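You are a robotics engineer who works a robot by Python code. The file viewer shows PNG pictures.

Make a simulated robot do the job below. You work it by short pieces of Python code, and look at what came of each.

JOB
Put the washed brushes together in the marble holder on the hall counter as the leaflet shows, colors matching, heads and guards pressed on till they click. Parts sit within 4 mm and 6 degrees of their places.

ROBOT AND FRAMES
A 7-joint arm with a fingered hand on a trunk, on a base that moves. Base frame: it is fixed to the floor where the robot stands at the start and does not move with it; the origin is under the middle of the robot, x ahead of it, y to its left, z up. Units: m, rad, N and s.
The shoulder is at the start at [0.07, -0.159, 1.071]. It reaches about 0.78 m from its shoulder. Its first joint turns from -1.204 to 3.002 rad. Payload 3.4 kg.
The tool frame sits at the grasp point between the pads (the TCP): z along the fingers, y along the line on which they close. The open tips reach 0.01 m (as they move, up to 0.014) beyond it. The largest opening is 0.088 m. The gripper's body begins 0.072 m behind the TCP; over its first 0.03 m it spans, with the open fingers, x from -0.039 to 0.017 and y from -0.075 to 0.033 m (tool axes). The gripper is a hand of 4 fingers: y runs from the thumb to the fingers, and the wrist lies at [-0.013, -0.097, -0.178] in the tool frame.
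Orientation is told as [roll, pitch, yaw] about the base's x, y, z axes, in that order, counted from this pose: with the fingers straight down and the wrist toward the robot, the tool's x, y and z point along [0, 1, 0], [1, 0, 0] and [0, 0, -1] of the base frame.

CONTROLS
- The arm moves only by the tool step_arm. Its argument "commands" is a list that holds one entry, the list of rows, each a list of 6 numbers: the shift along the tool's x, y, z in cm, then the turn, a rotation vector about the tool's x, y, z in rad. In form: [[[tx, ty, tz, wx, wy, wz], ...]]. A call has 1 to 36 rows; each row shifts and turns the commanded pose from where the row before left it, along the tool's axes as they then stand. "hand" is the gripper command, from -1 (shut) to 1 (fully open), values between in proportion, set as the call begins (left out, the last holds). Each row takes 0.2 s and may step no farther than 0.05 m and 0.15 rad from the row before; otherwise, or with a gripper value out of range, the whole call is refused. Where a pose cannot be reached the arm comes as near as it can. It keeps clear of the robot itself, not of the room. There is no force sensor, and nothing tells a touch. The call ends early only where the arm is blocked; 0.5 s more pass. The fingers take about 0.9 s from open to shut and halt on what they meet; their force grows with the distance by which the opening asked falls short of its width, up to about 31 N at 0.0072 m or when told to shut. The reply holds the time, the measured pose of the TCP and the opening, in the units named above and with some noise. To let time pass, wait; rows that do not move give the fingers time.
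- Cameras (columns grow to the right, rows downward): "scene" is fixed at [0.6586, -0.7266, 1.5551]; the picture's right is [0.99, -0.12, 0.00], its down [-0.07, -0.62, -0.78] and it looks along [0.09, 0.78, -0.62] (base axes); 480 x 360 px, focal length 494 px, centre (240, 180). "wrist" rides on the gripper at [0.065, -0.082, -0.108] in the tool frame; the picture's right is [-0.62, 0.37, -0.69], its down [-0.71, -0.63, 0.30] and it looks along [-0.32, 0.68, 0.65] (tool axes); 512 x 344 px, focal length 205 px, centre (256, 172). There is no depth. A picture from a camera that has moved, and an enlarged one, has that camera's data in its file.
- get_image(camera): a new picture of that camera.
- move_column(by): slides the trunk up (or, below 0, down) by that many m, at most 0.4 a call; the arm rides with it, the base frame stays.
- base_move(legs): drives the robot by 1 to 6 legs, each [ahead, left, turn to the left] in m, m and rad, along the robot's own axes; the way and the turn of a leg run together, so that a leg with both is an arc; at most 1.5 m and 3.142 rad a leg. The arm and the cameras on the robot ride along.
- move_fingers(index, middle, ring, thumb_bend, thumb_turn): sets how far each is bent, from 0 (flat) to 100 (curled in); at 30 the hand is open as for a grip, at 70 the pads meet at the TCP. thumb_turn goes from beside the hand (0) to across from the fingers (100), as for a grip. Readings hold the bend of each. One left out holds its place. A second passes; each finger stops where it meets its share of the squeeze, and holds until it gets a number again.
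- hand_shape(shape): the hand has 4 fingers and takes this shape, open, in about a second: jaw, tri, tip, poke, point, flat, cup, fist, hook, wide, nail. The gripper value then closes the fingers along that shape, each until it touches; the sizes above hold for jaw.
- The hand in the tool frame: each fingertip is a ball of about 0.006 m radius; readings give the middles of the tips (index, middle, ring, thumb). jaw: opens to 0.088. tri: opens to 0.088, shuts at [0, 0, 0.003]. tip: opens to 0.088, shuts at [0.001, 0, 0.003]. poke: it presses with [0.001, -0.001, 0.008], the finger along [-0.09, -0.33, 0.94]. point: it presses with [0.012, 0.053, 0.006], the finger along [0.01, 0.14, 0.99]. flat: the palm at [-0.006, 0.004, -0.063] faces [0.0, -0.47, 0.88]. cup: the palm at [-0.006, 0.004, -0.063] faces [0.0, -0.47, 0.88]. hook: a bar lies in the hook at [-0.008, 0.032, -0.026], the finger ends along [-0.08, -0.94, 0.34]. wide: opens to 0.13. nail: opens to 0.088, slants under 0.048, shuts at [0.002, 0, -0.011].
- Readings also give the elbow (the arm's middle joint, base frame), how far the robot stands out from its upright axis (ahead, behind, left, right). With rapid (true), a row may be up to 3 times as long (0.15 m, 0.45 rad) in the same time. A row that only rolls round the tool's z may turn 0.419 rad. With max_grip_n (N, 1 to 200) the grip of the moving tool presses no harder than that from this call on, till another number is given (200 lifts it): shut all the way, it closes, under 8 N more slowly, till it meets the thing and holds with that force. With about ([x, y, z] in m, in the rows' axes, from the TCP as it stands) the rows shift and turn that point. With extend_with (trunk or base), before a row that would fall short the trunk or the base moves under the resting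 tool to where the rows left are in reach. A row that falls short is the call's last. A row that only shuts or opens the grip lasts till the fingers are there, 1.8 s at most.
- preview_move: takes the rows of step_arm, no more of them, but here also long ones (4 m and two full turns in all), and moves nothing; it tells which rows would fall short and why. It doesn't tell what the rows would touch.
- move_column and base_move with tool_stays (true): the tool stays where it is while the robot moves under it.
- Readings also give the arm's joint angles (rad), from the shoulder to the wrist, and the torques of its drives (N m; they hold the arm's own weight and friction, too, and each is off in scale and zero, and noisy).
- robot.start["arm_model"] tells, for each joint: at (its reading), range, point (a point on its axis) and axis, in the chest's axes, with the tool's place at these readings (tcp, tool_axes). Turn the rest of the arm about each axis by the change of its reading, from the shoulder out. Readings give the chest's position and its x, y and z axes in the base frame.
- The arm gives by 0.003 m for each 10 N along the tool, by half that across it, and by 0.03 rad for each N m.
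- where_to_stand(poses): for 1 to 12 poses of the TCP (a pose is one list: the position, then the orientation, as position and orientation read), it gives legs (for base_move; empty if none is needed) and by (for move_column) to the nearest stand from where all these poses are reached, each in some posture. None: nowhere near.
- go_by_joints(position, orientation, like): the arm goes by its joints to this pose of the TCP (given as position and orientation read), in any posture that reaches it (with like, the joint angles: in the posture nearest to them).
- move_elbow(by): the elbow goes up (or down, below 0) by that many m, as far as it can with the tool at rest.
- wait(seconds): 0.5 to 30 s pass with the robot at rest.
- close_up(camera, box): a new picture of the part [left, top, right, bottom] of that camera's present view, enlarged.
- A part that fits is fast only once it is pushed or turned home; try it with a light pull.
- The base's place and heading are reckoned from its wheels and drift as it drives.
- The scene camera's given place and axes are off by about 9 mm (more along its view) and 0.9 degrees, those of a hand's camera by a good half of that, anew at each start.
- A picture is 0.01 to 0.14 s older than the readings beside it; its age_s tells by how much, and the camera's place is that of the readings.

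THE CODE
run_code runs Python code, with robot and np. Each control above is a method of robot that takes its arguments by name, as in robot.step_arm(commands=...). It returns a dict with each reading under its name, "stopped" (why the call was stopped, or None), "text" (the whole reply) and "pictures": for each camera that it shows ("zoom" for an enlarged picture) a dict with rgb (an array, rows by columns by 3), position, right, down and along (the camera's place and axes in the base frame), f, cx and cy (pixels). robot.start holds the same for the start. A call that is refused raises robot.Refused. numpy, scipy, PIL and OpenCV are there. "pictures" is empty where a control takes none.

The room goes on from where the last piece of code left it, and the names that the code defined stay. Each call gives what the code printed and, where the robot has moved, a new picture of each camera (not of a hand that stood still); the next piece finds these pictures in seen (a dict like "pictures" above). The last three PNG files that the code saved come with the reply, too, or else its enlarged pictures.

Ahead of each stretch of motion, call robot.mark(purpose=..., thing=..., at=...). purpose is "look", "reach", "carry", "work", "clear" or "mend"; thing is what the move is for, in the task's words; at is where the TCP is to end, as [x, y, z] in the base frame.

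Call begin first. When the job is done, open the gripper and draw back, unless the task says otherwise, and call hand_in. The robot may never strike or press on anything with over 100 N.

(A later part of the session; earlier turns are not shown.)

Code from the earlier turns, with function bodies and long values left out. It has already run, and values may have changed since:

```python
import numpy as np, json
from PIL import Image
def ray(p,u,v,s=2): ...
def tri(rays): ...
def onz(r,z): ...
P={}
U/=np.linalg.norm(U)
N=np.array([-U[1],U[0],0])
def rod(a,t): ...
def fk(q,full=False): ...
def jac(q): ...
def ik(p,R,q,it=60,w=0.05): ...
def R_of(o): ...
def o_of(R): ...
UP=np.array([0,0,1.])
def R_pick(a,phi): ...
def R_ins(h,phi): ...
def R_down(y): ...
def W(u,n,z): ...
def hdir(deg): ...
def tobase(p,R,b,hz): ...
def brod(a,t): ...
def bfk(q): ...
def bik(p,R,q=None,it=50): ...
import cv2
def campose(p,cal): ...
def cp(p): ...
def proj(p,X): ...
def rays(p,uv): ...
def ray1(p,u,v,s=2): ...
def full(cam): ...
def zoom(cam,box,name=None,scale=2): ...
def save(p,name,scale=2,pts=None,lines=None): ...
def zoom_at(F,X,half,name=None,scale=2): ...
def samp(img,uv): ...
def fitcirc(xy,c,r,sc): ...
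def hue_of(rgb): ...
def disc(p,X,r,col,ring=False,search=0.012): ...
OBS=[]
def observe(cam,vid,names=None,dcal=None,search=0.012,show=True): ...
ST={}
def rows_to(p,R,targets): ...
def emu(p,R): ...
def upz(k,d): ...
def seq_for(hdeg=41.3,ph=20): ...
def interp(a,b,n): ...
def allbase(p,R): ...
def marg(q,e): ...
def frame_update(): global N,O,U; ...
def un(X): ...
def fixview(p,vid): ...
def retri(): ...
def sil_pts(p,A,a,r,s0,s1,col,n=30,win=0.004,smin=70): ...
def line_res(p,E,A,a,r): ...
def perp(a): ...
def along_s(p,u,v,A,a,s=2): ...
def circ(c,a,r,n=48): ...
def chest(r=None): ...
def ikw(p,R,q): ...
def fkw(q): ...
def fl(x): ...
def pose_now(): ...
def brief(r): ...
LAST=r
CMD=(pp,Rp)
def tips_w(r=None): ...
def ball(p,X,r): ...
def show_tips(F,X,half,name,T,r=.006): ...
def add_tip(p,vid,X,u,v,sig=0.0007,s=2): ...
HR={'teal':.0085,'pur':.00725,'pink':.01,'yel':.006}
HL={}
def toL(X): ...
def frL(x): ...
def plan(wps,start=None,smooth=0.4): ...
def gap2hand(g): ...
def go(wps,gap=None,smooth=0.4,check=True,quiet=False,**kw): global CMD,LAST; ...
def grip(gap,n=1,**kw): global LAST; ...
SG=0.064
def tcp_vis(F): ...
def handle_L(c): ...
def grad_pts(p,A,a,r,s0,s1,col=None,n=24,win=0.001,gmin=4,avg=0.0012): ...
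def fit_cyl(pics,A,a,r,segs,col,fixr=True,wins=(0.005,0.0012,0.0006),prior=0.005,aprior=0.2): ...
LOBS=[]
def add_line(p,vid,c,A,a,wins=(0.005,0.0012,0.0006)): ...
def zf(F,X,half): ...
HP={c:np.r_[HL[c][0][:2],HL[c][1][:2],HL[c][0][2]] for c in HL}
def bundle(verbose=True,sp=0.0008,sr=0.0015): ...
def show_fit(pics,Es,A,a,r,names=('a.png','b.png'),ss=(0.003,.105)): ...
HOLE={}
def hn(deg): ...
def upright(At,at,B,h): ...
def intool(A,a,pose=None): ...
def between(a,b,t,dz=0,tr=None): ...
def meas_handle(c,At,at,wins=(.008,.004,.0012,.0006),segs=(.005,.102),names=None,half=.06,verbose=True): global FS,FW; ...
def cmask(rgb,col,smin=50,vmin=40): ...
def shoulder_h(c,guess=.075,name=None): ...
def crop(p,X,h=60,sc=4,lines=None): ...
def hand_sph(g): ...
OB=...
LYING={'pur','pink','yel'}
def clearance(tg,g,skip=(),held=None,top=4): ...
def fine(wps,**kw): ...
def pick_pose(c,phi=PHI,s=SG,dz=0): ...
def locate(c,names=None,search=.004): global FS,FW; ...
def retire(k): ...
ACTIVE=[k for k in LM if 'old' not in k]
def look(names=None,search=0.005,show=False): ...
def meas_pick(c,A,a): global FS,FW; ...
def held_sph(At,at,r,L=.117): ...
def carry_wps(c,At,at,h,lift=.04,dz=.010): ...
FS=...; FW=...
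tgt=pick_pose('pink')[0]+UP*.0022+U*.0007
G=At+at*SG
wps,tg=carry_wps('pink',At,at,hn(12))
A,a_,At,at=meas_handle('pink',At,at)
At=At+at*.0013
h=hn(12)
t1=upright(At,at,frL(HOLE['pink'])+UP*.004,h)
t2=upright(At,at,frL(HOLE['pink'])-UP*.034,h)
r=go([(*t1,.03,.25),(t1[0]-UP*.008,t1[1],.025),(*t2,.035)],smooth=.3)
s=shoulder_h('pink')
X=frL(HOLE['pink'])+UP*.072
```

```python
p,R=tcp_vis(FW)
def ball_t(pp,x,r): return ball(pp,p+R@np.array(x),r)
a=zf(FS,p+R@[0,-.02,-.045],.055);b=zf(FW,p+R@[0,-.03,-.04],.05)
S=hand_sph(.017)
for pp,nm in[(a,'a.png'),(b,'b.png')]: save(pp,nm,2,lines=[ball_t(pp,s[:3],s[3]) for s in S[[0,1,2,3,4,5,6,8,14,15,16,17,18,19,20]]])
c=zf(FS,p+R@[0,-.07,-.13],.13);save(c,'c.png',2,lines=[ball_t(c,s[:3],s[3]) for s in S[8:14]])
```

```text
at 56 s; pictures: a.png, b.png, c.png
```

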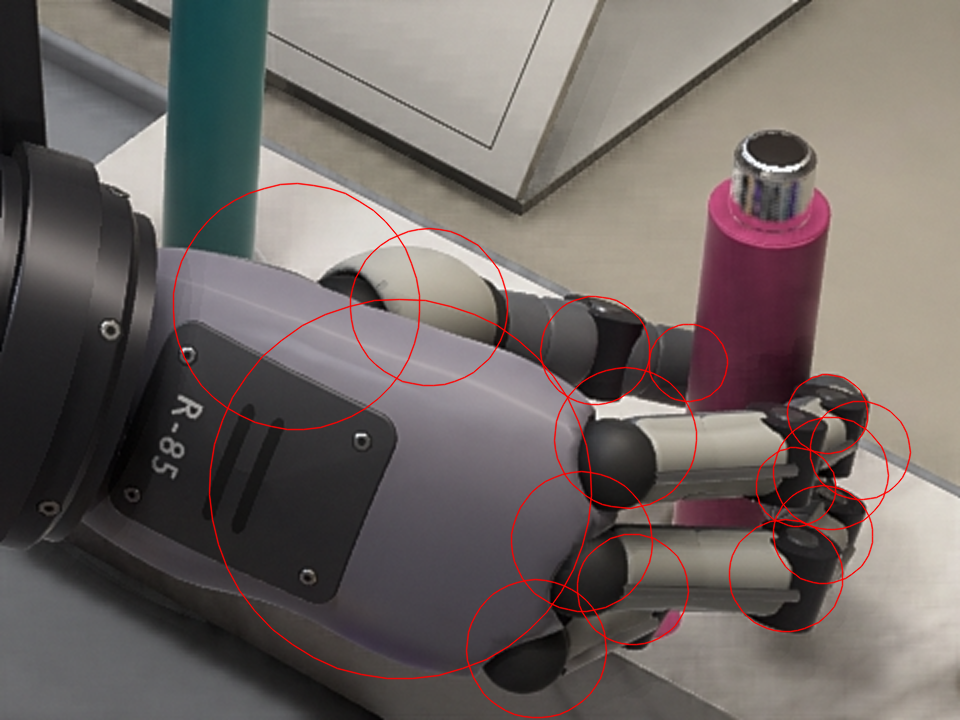

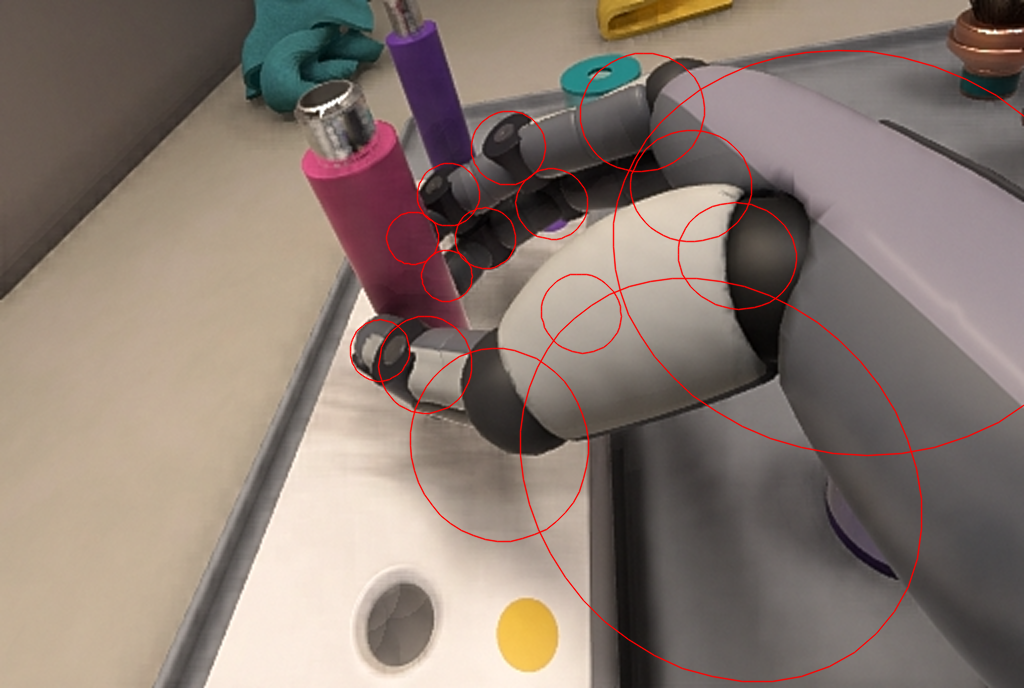

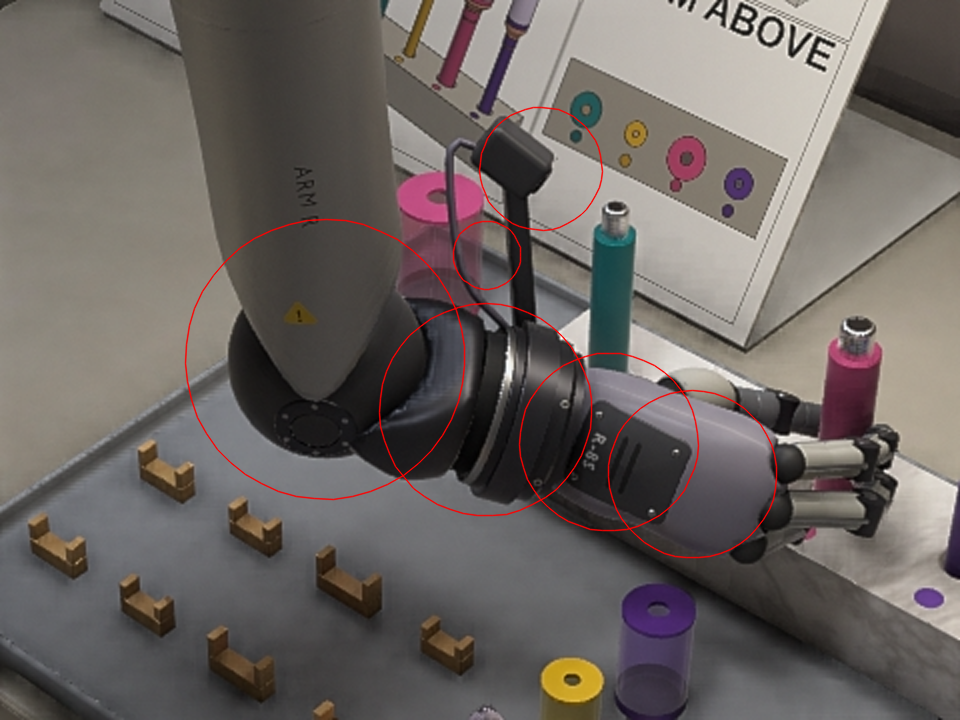

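```python
for nm,pa,pb in [('thumbMCP',(458,313),(525,389)),('thumbCMC',(352,312),(768,268)),('thumbIP',(612,345),(410,375)),('indexMCP',(620,463),(685,93)),('indexPIP',(795,462),(522,160)),('indexDIP',(840,428),(452,205))]:
    X,e=tri([ray1(a,*pa),ray1(b,*pb)]);print(nm,np.round(R.T@(X-p)*1000,1),np.round(np.array(e)*1000,1))
```

```text
thumbMCP [  2.5 -29.8 -43.1] [1.1 1.1]
thumbCMC [  9.2 -22.1 -80.5] [1. 1.]
thumbIP [ -0.5 -21.6  -9.9] [0.7 0.7]
indexMCP [  9.4  27.  -66.8] [0.6 0.6]
indexPIP [  8.4  30.3 -26.1] [1. 1.]
indexDIP [ 8.5 22.9 -6.2] [1.5 1.5]
at 56 s; pictures: none, as the robot has not moved
```

```python
def hand_sph(g):
    h=g/2;S=[(.007,h+.0055,.003,.0063),(-.007,h+.0055,.003,.0063),(0,-h-.0055,.003,.0063),(0,-h*.85-.0145,-.010,.008),(.002,-.026-h*.45,-.043,.0095),(.006,-.024-h*.2,-.063,.013),(-.026,.012,-.026,.008),(-.022,-.003,-.035,.008),
    (-.01,0,-.085,.028),(-.01,-.025,-.105,.03),(-.012,-.055,-.135,.037),(-.013,-.097,-.178,.042),(.07,-.09,-.116,.019),(.04,-.07,-.125,.012)]
    for x in(.008,-.008):S+=[(x,h*.85+.016,-.006,.008),(x*1.15,h*.65+.026,-.025,.008)]
    for x in(.01,-.009,-.028):S+=[(x,.026,-.066,.009)]
    return np.array(S)
OB['st_pink']=(*HOLE['pink'][:2],.01,.085)
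SY=.09;PHY=np.radians(4)
pk=pick_pose('yel',PHY,SY);pre=(pk[0]+UP*.03,pk[1])
back=(CMD[0]-CMD[1][:,2]*.035+UP*.02,CMD[1])
wps=[(*back,.08),(*between(back,pre,.2,.075,.15),.16),(*between(back,pre,.85,.125,.85),.18),(pre[0]+UP*.06,pre[1],.16),(*pre,.09)]
tg=plan(wps);print(len(tg));clearance(fine(wps)[:12],.034,top=4);clearance(fine(wps)[12:],.025,top=6)
print(robot.preview_move(commands=[rows_to(*CMD,tg+[(pk[0]+UP*.003,pk[1])])])['text'])
clearance([(pk[0]+UP*.0035,pk[1])],.025,top=6)
aty=np.array([np.cos(PHY),0,-np.sin(PHY)])
for d in(0,10,20):
    t=upright(-aty*SY,aty,frL(HOLE['yel'])-UP*.034,hn(d));clearance([t],.026,top=5)
```

```text
22
clear: st_pink 6(row 3,s0), holder 9(row 0,s6), st_pur 15(row 0,s14), g_pur 23(row 0,s8) of 12
clear: g_teal 14(row 51,s3), st_pink 15(row 0,s2), ly_yel 20(row 53,s0), tray 28(row 53,s0), st_pur 35(row 1,s0), hd_teal 40(row 52,s17) of 54
every row is in reach
fingertips at the last pose, as now bent (base frame): [[0.958, -0.186, 0.851], [0.943, -0.182, 0.852], [0.94, -0.162, 0.912], [0.96, -0.158, 0.852]]
clear: tray 1(row 0,s0), ly_yel 6(row 0,s0), g_teal 7(row 0,s4), hd_teal 39(row 0,s20), st_pur 47(row 0,s11), hd_pink 57(row 0,s20) of 1
clear: st_pink 12(row 0,s14), st_teal 16(row 0,s3), holder 24(row 0,s6), g_pur 28(row 0,s20), g_yel 52(row 0,s8) of 1
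clear: st_teal 13(row 0,s3), st_pink 14(row 0,s14), holder 24(row 0,s6), g_pur 31(row 0,s20), tray 55(row 0,s11) of 1
clear: st_teal 12(row 0,s3), st_pink 18(row 0,s14), holder 24(row 0,s6), g_pur 38(row 0,s20), tray 55(row 0,s11) of 1
at 56 s; pictures: scene, wrist
```

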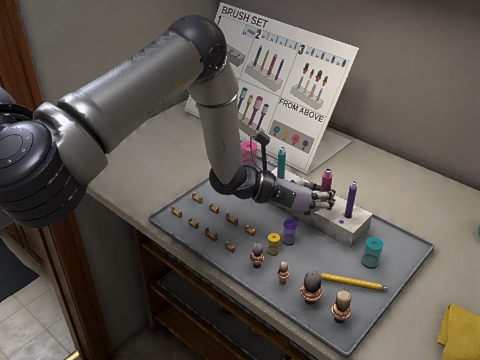

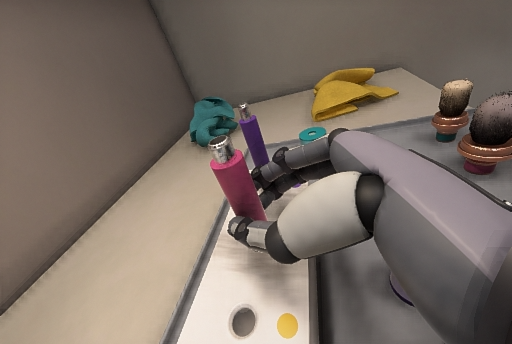

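```python
robot.mark(purpose='clear',thing='pink handle',at=fl(back[0]))
r=grip(.033)
robot.mark(purpose='reach',thing='yellow handle',at=fl(pk[0]))
wps[-1]=(pk[0]+UP*.022,pk[1],.08)
clearance(fine(wps)[12:],.033,top=3)
r=go(wps);print(r['joint angles'],r['fingertips'])
n=len(OBS);observe('scene','S',names=ACTIVE,search=.004,show=False);del OBS[n:]
vid=look();FW=full('wrist');FS=full('scene');A,a_=handle_L('yel')
p=zf(FW,A+a_*.075,.04);E=add_line(p,vid,'yel',A,a_,wins=(.006,.003,.0012,.0006));bundle()
FW=fixview(FW,vid);pv,Rv=tcp_vis(FW);print('vis',toL(pv)*1000,'cmd',toL(CMD[0])*1000,'read',toL(pose_now()[0])*1000,'target',toL(pick_pose('yel',PHY,SY)[0])*1000)
T=tips_w();a=show_tips(FS,CMD[0]+UP*.0,.04,'a.png',T);p['dcal']=FW['dcal'];A,a_=handle_L('yel')
save(p,'b.png',2,pts=E[:,:2] if E is not None else None,lines=[proj(p,circ(A+a_*s_,a_,.006)) for s_ in(.064,.105)]+[ball(p,t,.006) for t in pv+np.array(LAST['fingertips'])@Rv.T])
```

```text
t 57.0 gap 0.0328 bend [55.0, 55.0, 96.0, 55.0, 100.0] tips [[0.0077, 0.022, 0.0031], [-0.007, 0.0215, 0.0028], [-0.0215, -0.0057, -0.0476], [-0.0003, -0.023, 0.0022]] None
clear: g_teal 10(row 52,s3), st_pink 16(row 1,s2), ly_yel 16(row 56,s0) of 57
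t 62.0 rows 23 at [198.  -94.4 -15. ] err mm [-0.5  1.8 -2.5] mrad [ 1. -2.  3.] gap 0.0343 tq [11.94, -0.93, 1.22, -4.05, -0.2, 0.28, -0.03]
[1.651, 0.555, 0.29, 0.651, 2.349, 1.548, -0.712] [[0.0077, 0.022, 0.0031], [-0.007, 0.0215, 0.0028], [-0.0213, -0.0056, -0.0457], [-0.0003, -0.023, 0.0022]]
S dot_teal off mm [0.06 0.04] r 5.37 in 1.00
S dot_yel off mm [0.03 0.02] r 5.25 in 1.00
S dot_pink off mm [0.04 0.01] r 5.44 in 1.00
S dot_pur off mm [0.04 0.01] r 5.44 in 1.00
S g_teal not found None
S g_pur off mm [0.04 0.03] r 13.51 in 1.00
S g_yel off mm [-0.04 -0.01] r 10.97 in 1.00
S g_pink not found None
w14 g_teal off mm [-0.53  1.54] r 15.75 in 0.57
scene [  3.8893  -1.2493  10.7205  -3.9398 -14.4706 -13.2808] 
wrist [ 0.1791  2.5189  8.1664  5.6523 -1.3601 -6.1061] +- [0.4633 0.4873 0.4716 1.548  1.2571 1.4066]
O [0.889  0.0395 0.8868] U [ 0.6836 -0.7299  0.    ] sd [0.4  0.44 0.47]
w11 [-0.22  0.78 -0.08 -0.56 -0.2   0.11]
w12 [-0.   -0.47  0.22  0.34 -0.03 -0.06]
w13 [-1.2  -0.27 -1.31  0.76  0.23  0.42]
w14 [ 0.04 -0.82  0.6   0.35  0.02  0.01]
rms mm 0.023 max 0.066 ('w8', 'g_pur') tips [ 0.1 -0.1 -0.2 -0.2 -0.1  0.1  2.4  0.8  2.3  0.5  3.6 -0.5  0.3 -0.5  0.  -0.6  0.1 -0.7 -0.5  0.2  0.   0.4 -0.2  0.3] lines [0.08 0.12 0.03 0.06 0.15 0.18 0.03]
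vis [197.9249 -96.0791 -15.7961] cmd [198.6884 -96.2798 -12.7407] read [198.1454 -94.527  -15.2493] target [198.3843 -95.9029 -34.7988]
at 62 s; pictures: scene, wrist, a.png, b.png
```

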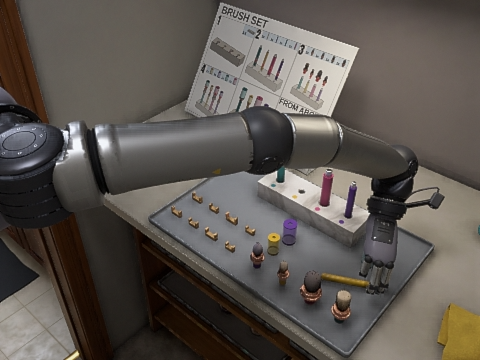

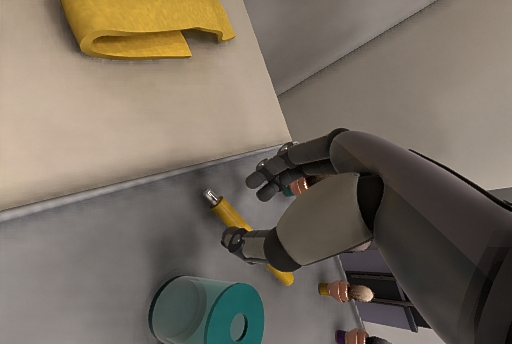

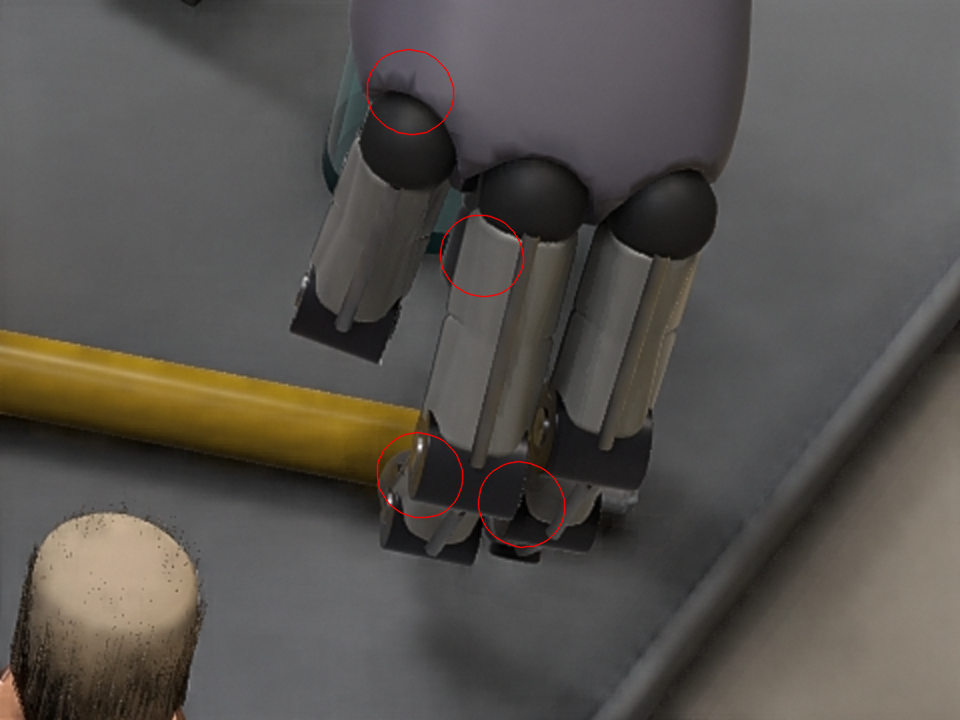

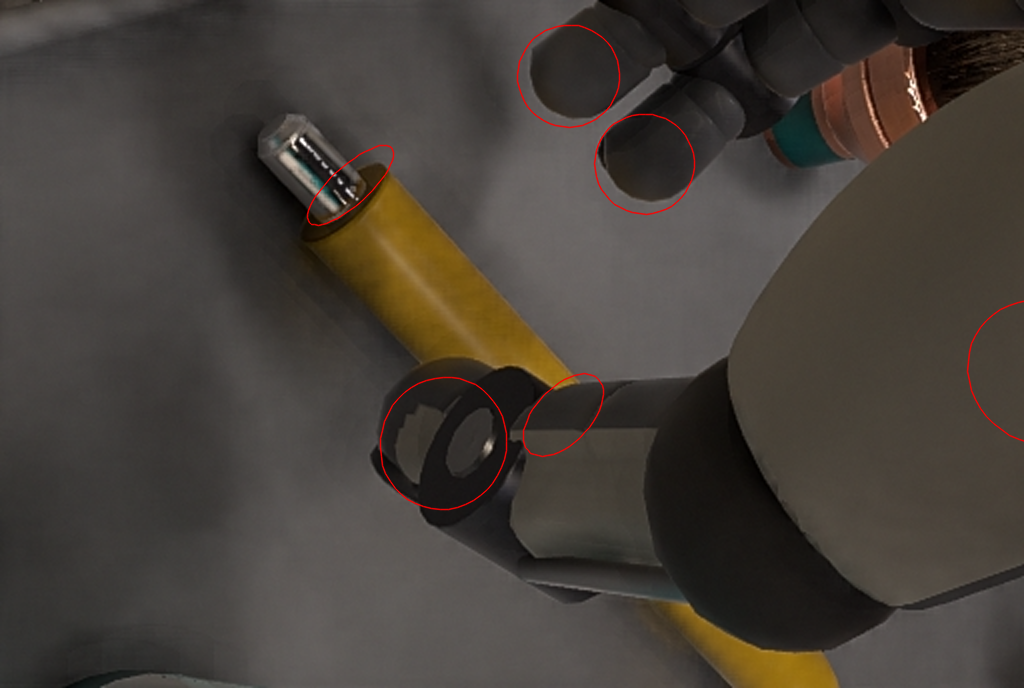

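```python
LOBS[:]=[o for o in LOBS if o[1]!='yel'];HP.pop('yel')
HL['yel']=(np.array([.118,-.1365,-.0361]),np.array([.2116,-.0887,-.0361]))
A,a_=handle_L('yel');retri();print(toL(P['yel_end'])*1000,toL(P['yel_sh'])*1000,toL(P['rest_a'])*1000,toL(P['c_bot_R'])*1000)
p=zf(FW,A+a_*.075,.04)
pics=[ST['h_yel'],fixview(ST['w0_h_yel'],'w0'),p]
for sub in([0,1],[0,2],[0,1,2]):
    A2,a2,r2,info,Es=fit_cyl([pics[i] for i in sub],A,a_,.006,[[(.01,.1),(.01,.1),(.075,.102)][i] for i in sub],'yel',wins=(.0012,.0008,.0005));print(sub,toL(A2)*1000,toL(A2+a2*.09)*1000,info)
save(p,'b.png',2,pts=Es[2][:,:2],lines=[proj(p,circ(A+a_*s_,a_,.006)) for s_ in(.064,.105)])
```

```text
[ 117.8255 -136.1747  -37.1231] [211.8488 -89.7652 -33.6573] [ -45.3602 -137.3366  -41.5549] [118.2729 -36.2745 -40.546 ]
[0, 1] [ 117.8913 -136.287   -36.3372] [198.1052 -95.4737 -36.2854] [(24, 24, 48), (24, 21, 48)]
[0, 2] [ 117.3777 -135.2707  -37.621 ] [197.8643 -95.0045 -36.8859] [(24, 24, 48), (3, 21, 39)]
[0, 1, 2] [ 117.8925 -136.2869  -36.4145] [197.9608 -95.1918 -36.9198] [(0, 24, 48), (24, 24, 48), (10, 13, 39)]
at 62 s; pictures: b.png
```

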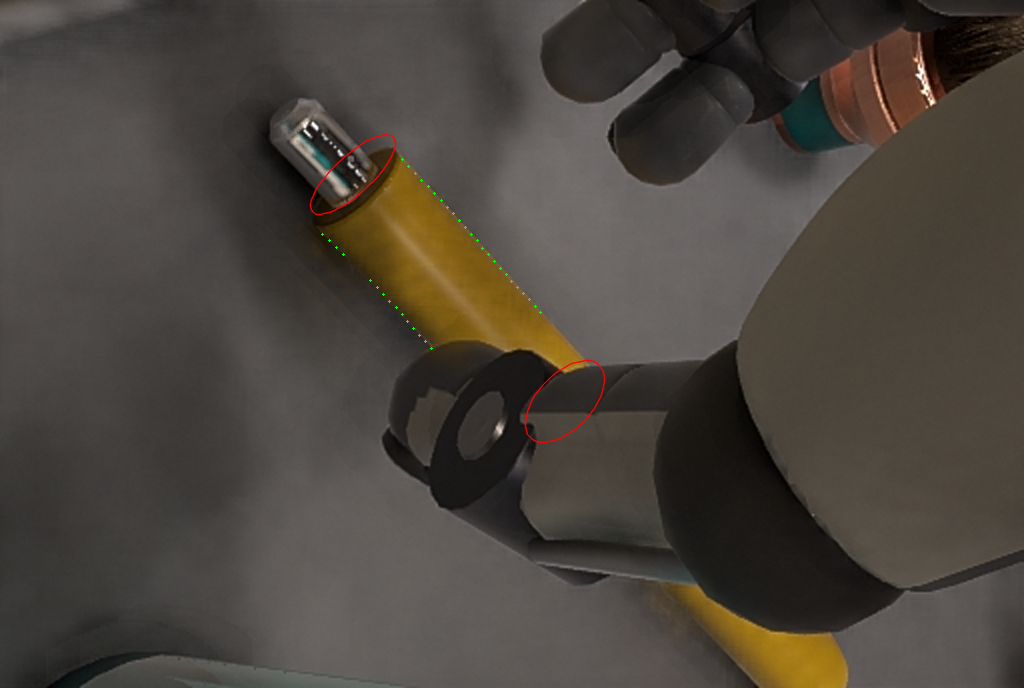

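```python
A,a_=handle_L('yel')
tq0=np.array(LAST['joint torques'])
r=go([(CMD[0]-UP*.0168-a_*.002,CMD[1],.03)],gap=.024,smooth=.3);print(r['fingertips'],np.array(r['joint torques'])-tq0)
vid=look(names=['g_teal']);FW=full('wrist');FS=full('scene');T=tips_w();print([np.round(toL(t)*1000,1) for t in T])
p=zf(FW,A+a_*.085,.025);save(p,'b.png',2,lines=[proj(p,circ(A+a_*s_,a_,.006)) for s_ in(.088,.1037)]);print(toL(tcp_vis(FW)[0])*1000)
a=zf(FS,A+a_*.085,.03);save(a,'a.png')
```

```text
t 63.6 rows 5 at [199.3 -97.1 -31. ] err mm [ 2.4  0.1 -1.5] mrad [ 3. -2.  3.] gap 0.0251 tq [11.94, -0.49, 1.31, -4.22, -0.16, 0.43, -0.05]
[[0.0064, 0.0185, 0.0029], [-0.0068, 0.0181, 0.0032], [-0.0213, -0.0056, -0.0457], [0.0004, -0.018, 0.0023]] [ 0.    0.44  0.09 -0.17  0.04  0.15 -0.02]
w15 g_teal not found None
[array([ 213.1, -110.8,  -34.5]), array([ 201.2, -116.4,  -33.8]), array([ 180.8, -100.3,   16.1]), array([191.4, -80.9, -33.3])]
[197.3042 -97.6616 -32.319 ]
at 64 s; pictures: scene, wrist, b.png, a.png
```

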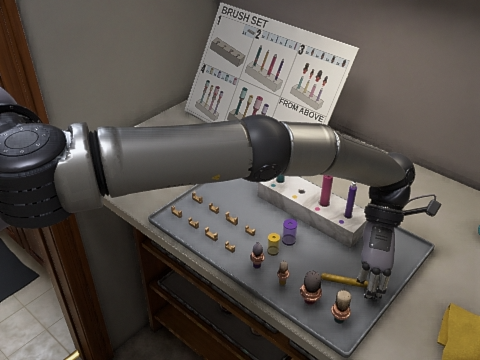

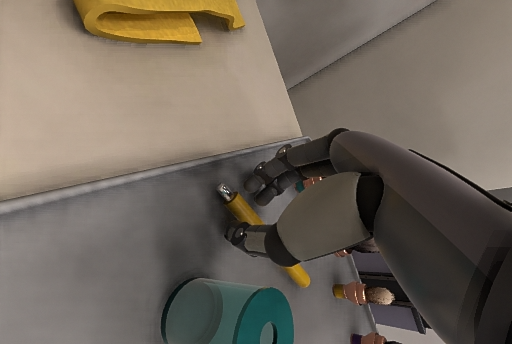

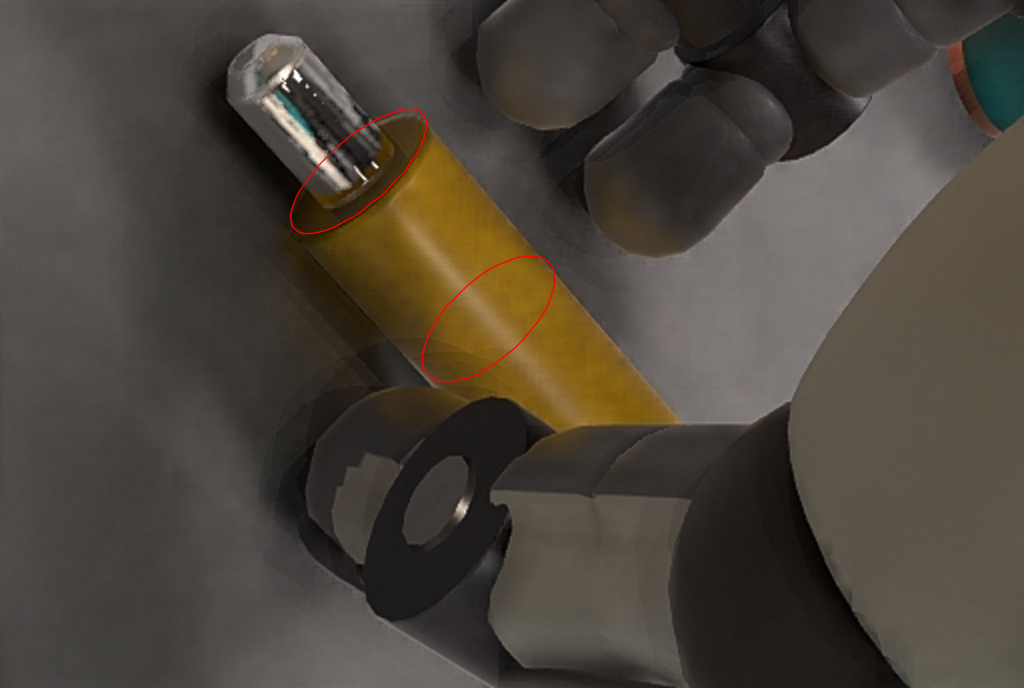

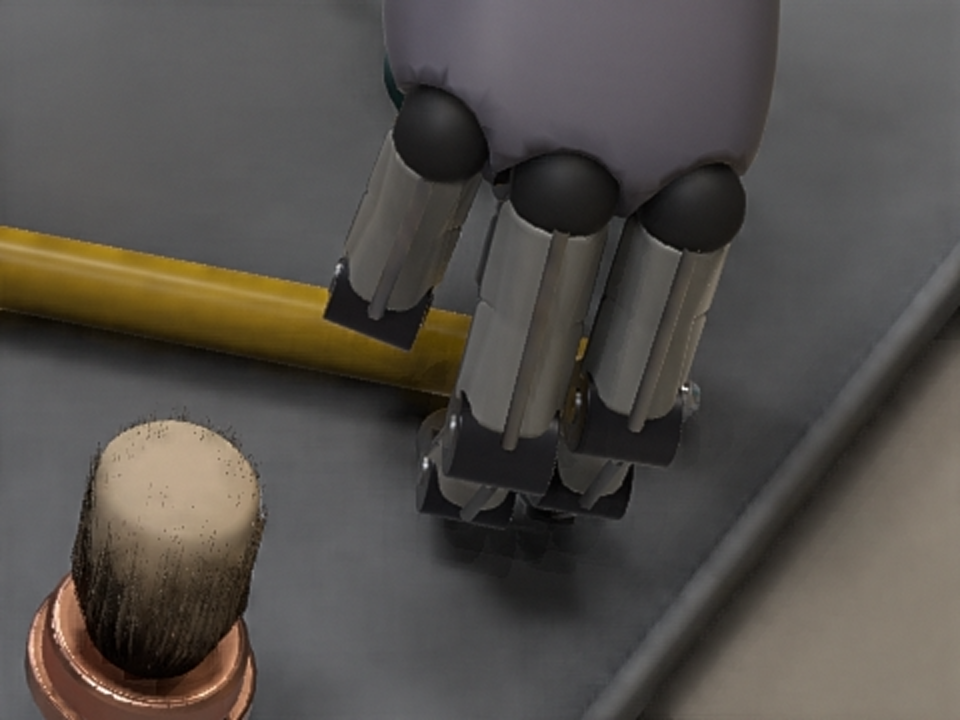

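```python
r=go([(CMD[0]-UP*.0018,CMD[1],.02)],smooth=.1);print(r['fingertips'],np.array(r['joint torques'])-tq0)
r=grip(0,max_grip_n=8);print(np.array(r['joint torques'])-tq0,toL(pose_now()[0])*1000)
FS=full('scene');FW=full('wrist')
pics=[zf(FS,A+a_*.055,.04),zf(FW,A+a_*.07,.04)]
A2,a2,r2,info,Es=fit_cyl(pics,A,a_,.006,[(.008,.075),(.008,.102)],'yel',wins=(.0025,.0012,.0006),prior=.01)
pv,Rv=tcp_vis(FW);At,at=intool(A2,a2,(pv,Rv));print(toL(A2)*1000,toL(A2+a2*.105)*1000,info,'in tool',(At+at*.088)*1000,at)
show_fit(pics,Es,A2,a2,r2)
```

```text
t 64.1 rows 1 at [198.  -98.4 -31.4] err mm [ 1.1 -1.2 -0.1] mrad [ 4. -1.  4.] gap 0.0256 tq [11.11, -0.48, 1.44, -3.52, 0.02, 0.24, -0.04]
[[0.0064, 0.0185, 0.0029], [-0.0068, 0.0181, 0.0032], [-0.0213, -0.0056, -0.0457], [0.0004, -0.018, 0.0023]] [-0.83  0.45  0.22  0.53  0.22 -0.04 -0.01]
t 65.6 gap 0.008 bend [64.0, 67.0, 95.0, 64.0, 100.0] tips [[0.008, 0.009, 0.005], [-0.007, 0.0098, 0.0028], [-0.0213, -0.0056, -0.0457], [0.0002, -0.0129, 0.0018]] None
[-1.21 -0.34  0.88  0.78  0.73 -0.61 -0.11] [198.0563 -98.2796 -30.1493]
[ 119.3174 -139.0658  -36.2034] [212.0448 -89.8051 -36.1267] [(19, 24, 43), (8, 11, 19)] in tool [-0.0543 -0.0912  6.3835] [ 0.9973 -0.0243 -0.0688]
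at 66 s; pictures: scene, wrist, a.png, b.png
```

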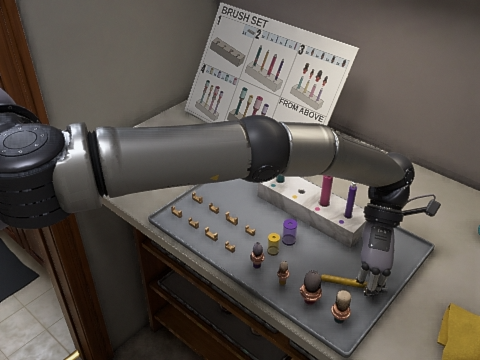

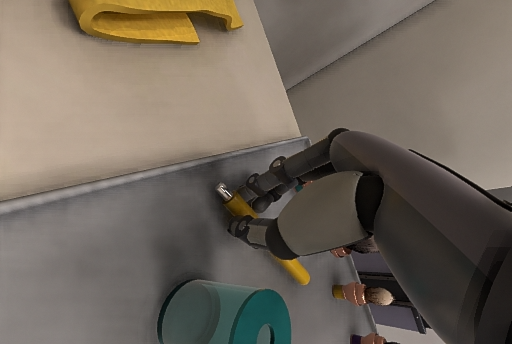

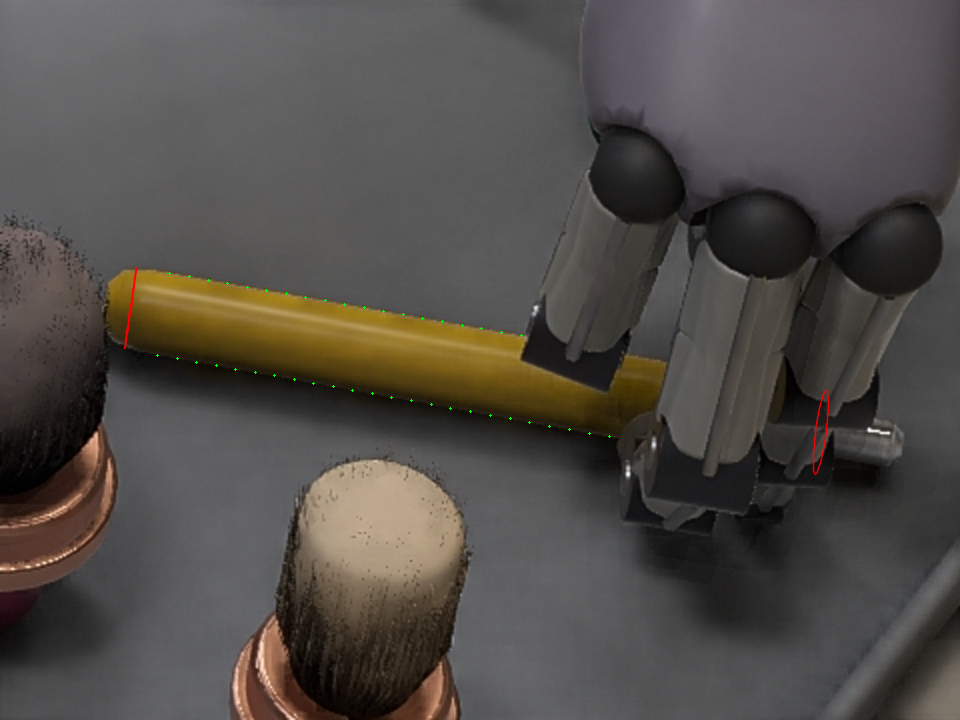

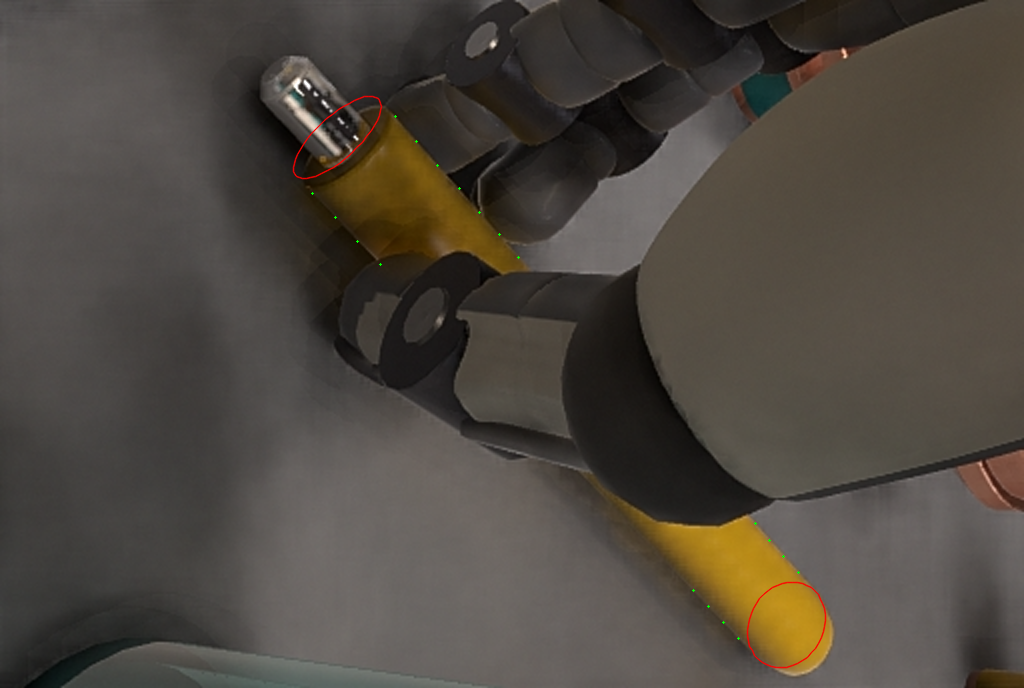

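```python
robot.mark(purpose='carry',thing='yellow handle',at=fl(frL(HOLE['yel'])+UP*.055))
r=go([(CMD[0]+UP*.016,CMD[1],.04)],smooth=.2);print(r['fingertips'])
FS=full('scene');FW=full('wrist');A3=A2+UP*.014
pics=[zf(FS,A3+a2*.055,.04),zf(FW,A3+a2*.07,.04)]
A3,a3,r2,info,Es=fit_cyl(pics,A3,a2,.006,[(.008,.075),(.008,.102)],'yel',wins=(.007,.004,.0012,.0006),prior=.01)
pv,Rv=tcp_vis(FW);At,at=intool(A3,a3,(pv,Rv));print(toL(A3)*1000,toL(A3+a3*.105)*1000,info,'in tool',(At+at*.088)*1000,at)
show_fit(pics,Es,A3,a3,r2)
```

```text
t 66.8 rows 3 at [199.7 -97.4 -17.1] err mm [ 2.8 -0.2 -1.8] mrad [ 2. -5.  1.] gap 0.0079 tq [12.0, -0.43, 1.13, -3.97, -0.23, 0.48, -0.06]
[[0.0069, 0.0076, 0.0026], [-0.0082, 0.0088, 0.002], [-0.0215, -0.0052, -0.0532], [-0.0016, -0.0108, 0.0022]]
[ 119.8257 -139.8033  -27.5909] [211.2265 -88.5141 -21.2418] [(24, 24, 48), (11, 6, 23)] in tool [-0.5761  0.5624  5.6279] [ 0.9901 -0.0457 -0.1325]
at 67 s; pictures: scene, wrist, a.png, b.png
```

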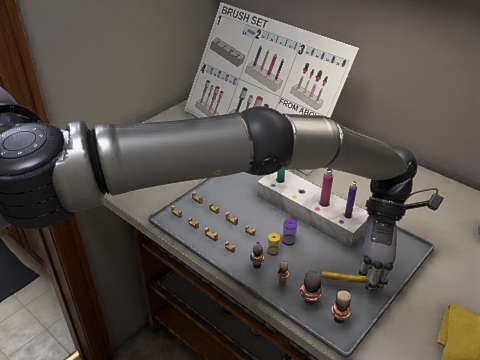

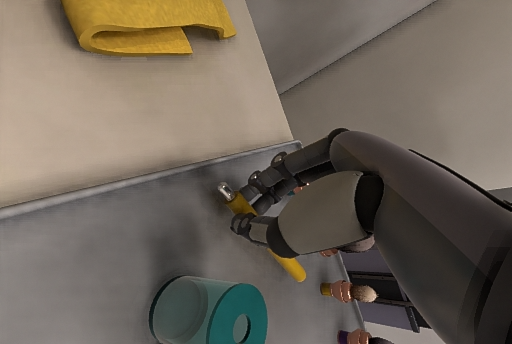

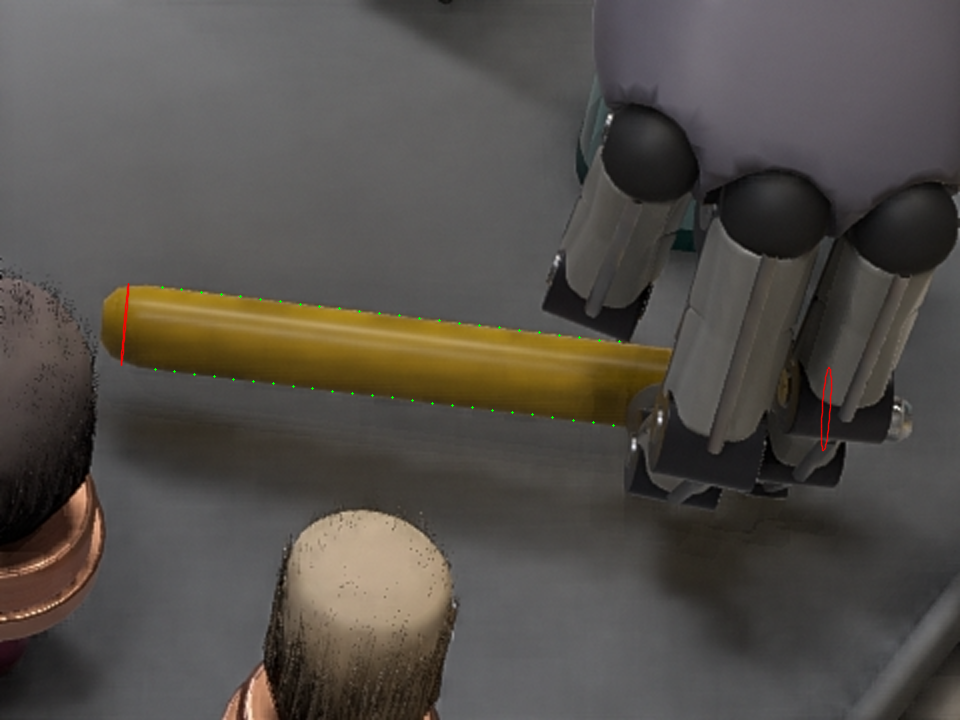

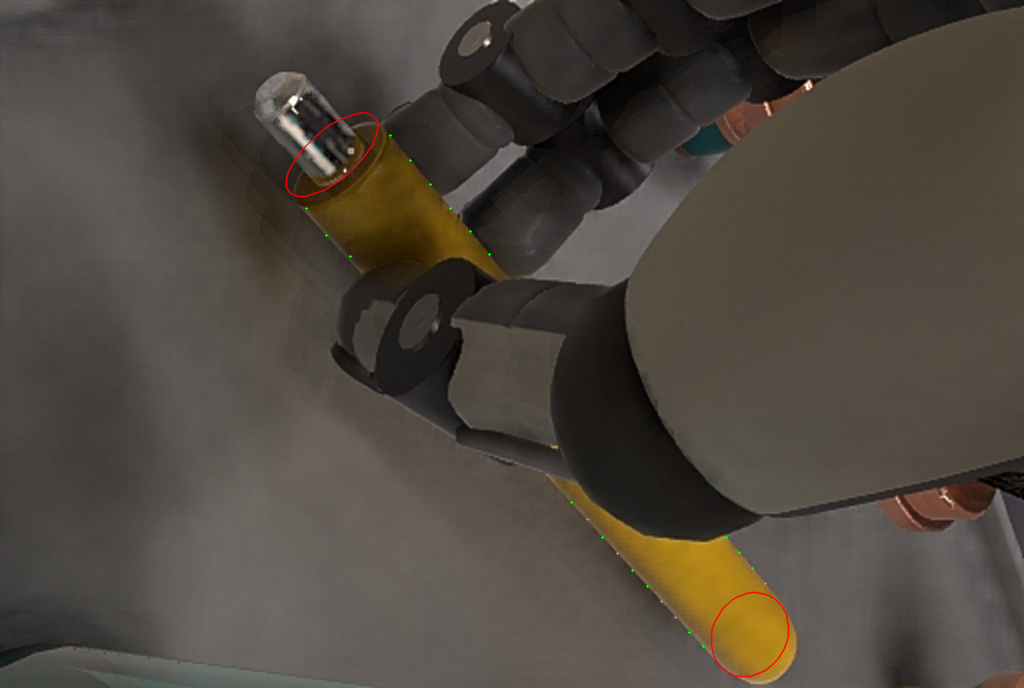

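```python
box=[205,170,325,300]
z0=zoom('wrist',box)
r=go([(CMD[0]+UP*.02,CMD[1],.04)],smooth=.2);print(r['fingertips'])
z1=zoom('wrist',box)
FS=full('scene');FW=full('wrist');A4=A3+UP*.02
pics=[zf(FS,A4+a3*.055,.04),zf(FW,A4+a3*.07,.04)]
A4,a4,r2,info,Es=fit_cyl(pics,A4,a3,.006,[(.008,.075),(.008,.102)],'yel',wins=(.007,.004,.0012,.0006),prior=.01)
pv,Rv=tcp_vis(FW);At,at=intool(A4,a4,(pv,Rv));print(toL(A4)*1000,toL(A4+a4*.105)*1000,info,'in tool',(At+at*.088)*1000,at)
im=np.hstack([z0['rgb'][:,100:420],z1['rgb'][:,100:420],(z0['rgb'][:,100:420]//2+z1['rgb'][:,100:420]//2)]);Image.fromarray(cv2.resize(im,None,fx=2,fy=2,interpolation=cv2.INTER_CUBIC)).save('a.png')
```

```text
t 68.2 rows 4 at [198.1 -96.2   2.9] err mm [ 1.2  1.  -1.8] mrad [ 2. -5.  1.] gap 0.0079 tq [11.98, -1.19, 0.89, -4.15, -0.2, 0.47, -0.03]
[[0.0074, 0.0078, 0.0038], [-0.0082, 0.0088, 0.002], [-0.0212, -0.0039, -0.0548], [-0.0016, -0.0108, 0.0022]]
[ 119.2257 -138.7311   -7.5996] [210.9352 -87.9648  -1.5043] [(24, 24, 48), (14, 9, 24)] in tool [0.653  0.2831 5.1411] [ 0.9907 -0.041  -0.1294]
at 68 s; pictures: scene, wrist, a.png
```

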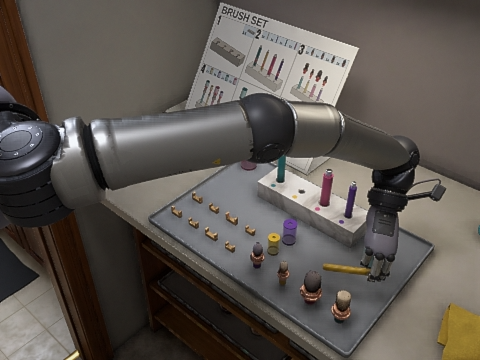

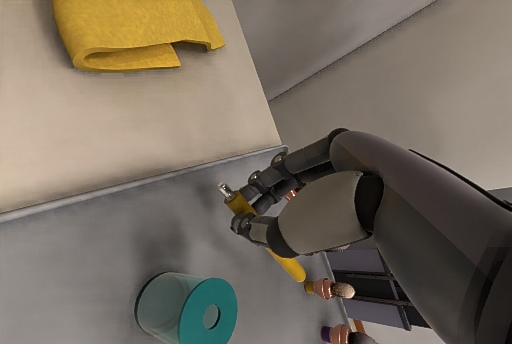

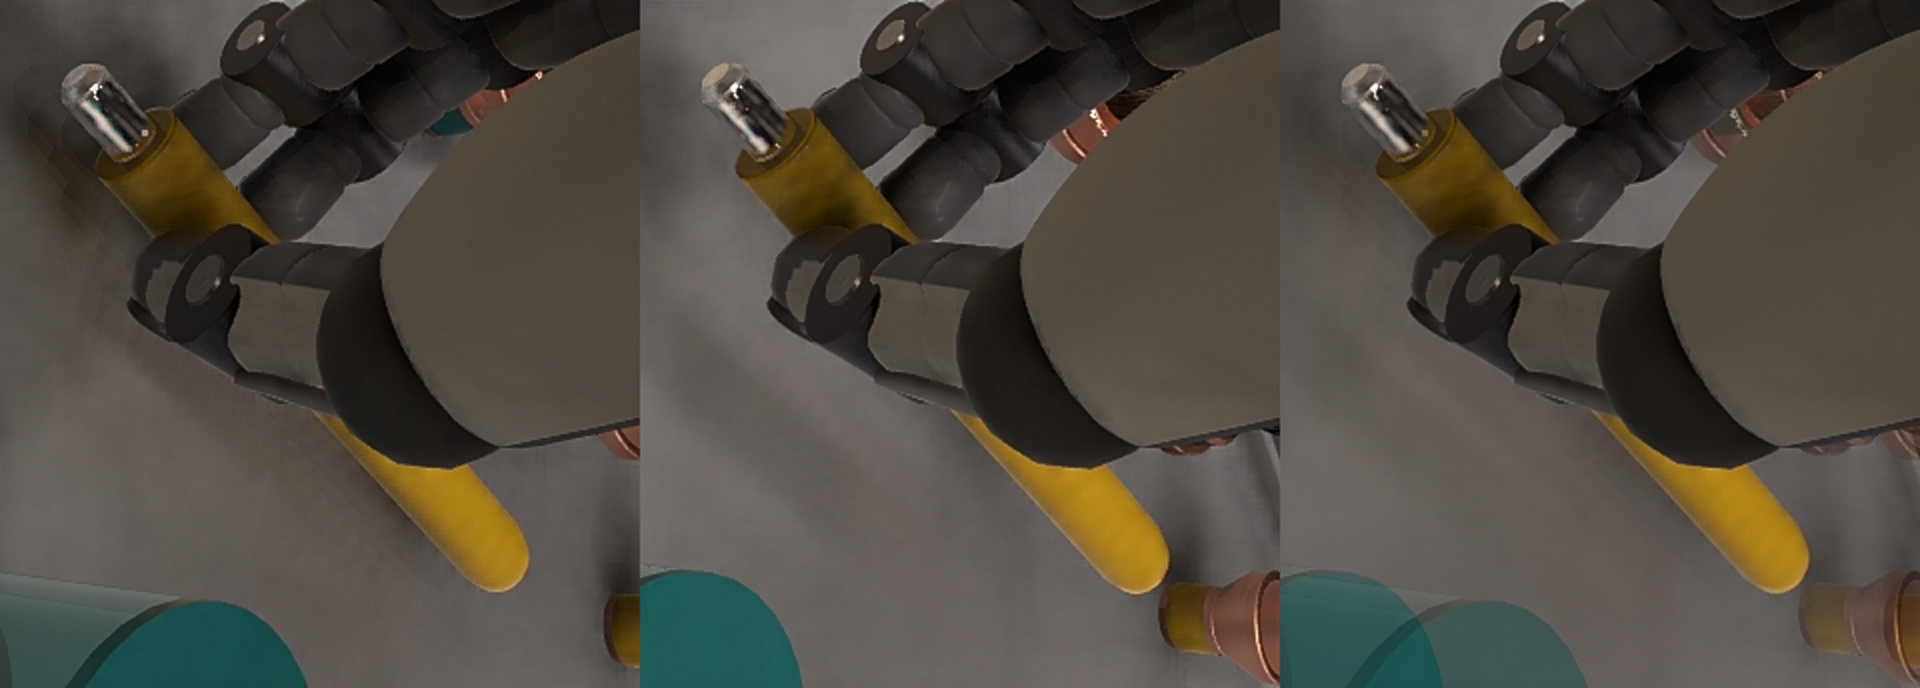

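```python
LYING.discard('yel');h=hn(12)
At=At+at*(-.0008)
tg=upright(At,at,frL(HOLE['yel'])+UP*.010,h);up=(CMD[0]+UP*.06,CMD[1])
m1=between(up,tg,.3,.04,.3);m2=between(up,tg,.9,.02,.92);m2=(m2[0]-N*.035,m2[1])
wps=[(*up,.12),(m1[0]-N*.02,m1[1],.17),(*m2,.17),(*tg,.07)]
m=clearance(fine(wps),.01,held=held_sph(At,at,.006),top=7)
if m>.006:
    r=go(wps);print(r['fingertips'],r['joint angles'])
    A,a_,At,at=meas_handle('yel',At,at)
```

```text
clear: holder 8(row 62,s21), g_teal 21(row 0,s3), st_teal 23(row 62,s3), st_pink 25(row 62,s16), g_pur 26(row 41,s21), hd_pink 28(row 0,s21), tray 32(row 0,s21) of 63
t 72.9 rows 21 at [-29.4  -6.   97. ] err mm [ 0.2 -1.  -1.9] mrad [ 0. -4.  2.] gap 0.0071 tq [10.65, 0.43, -0.18, -1.78, -0.2, 0.69, 0.01]
[[0.0072, 0.0089, 0.0041], [-0.0077, 0.0084, 0.0021], [-0.0212, -0.0039, -0.0548], [0.0004, -0.0099, 0.0013]] [2.012, -0.173, 0.122, 1.822, 1.079, 1.384, 1.346]
w16 dot_yel off mm [-0.94 -0.88] r 5.45 in 1.00
w16 dot_pink not found None
w16 dot_pur not found None
w16 g_teal not found None
w16 g_pur not found None
w16 g_yel not found None
bottom off hole [-2.84 -1.33 10.15] lean deg [1.43 2.26] [(8, 8, 24), (12, 8, 23)] in tool [-87.6   1.5  14.7] [ 0.996 -0.025 -0.086] dv [-0.9  0.2  0.2 -0.1 -0.5  0.3]
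at 73 s; pictures: scene, wrist, a.png, b.png
```

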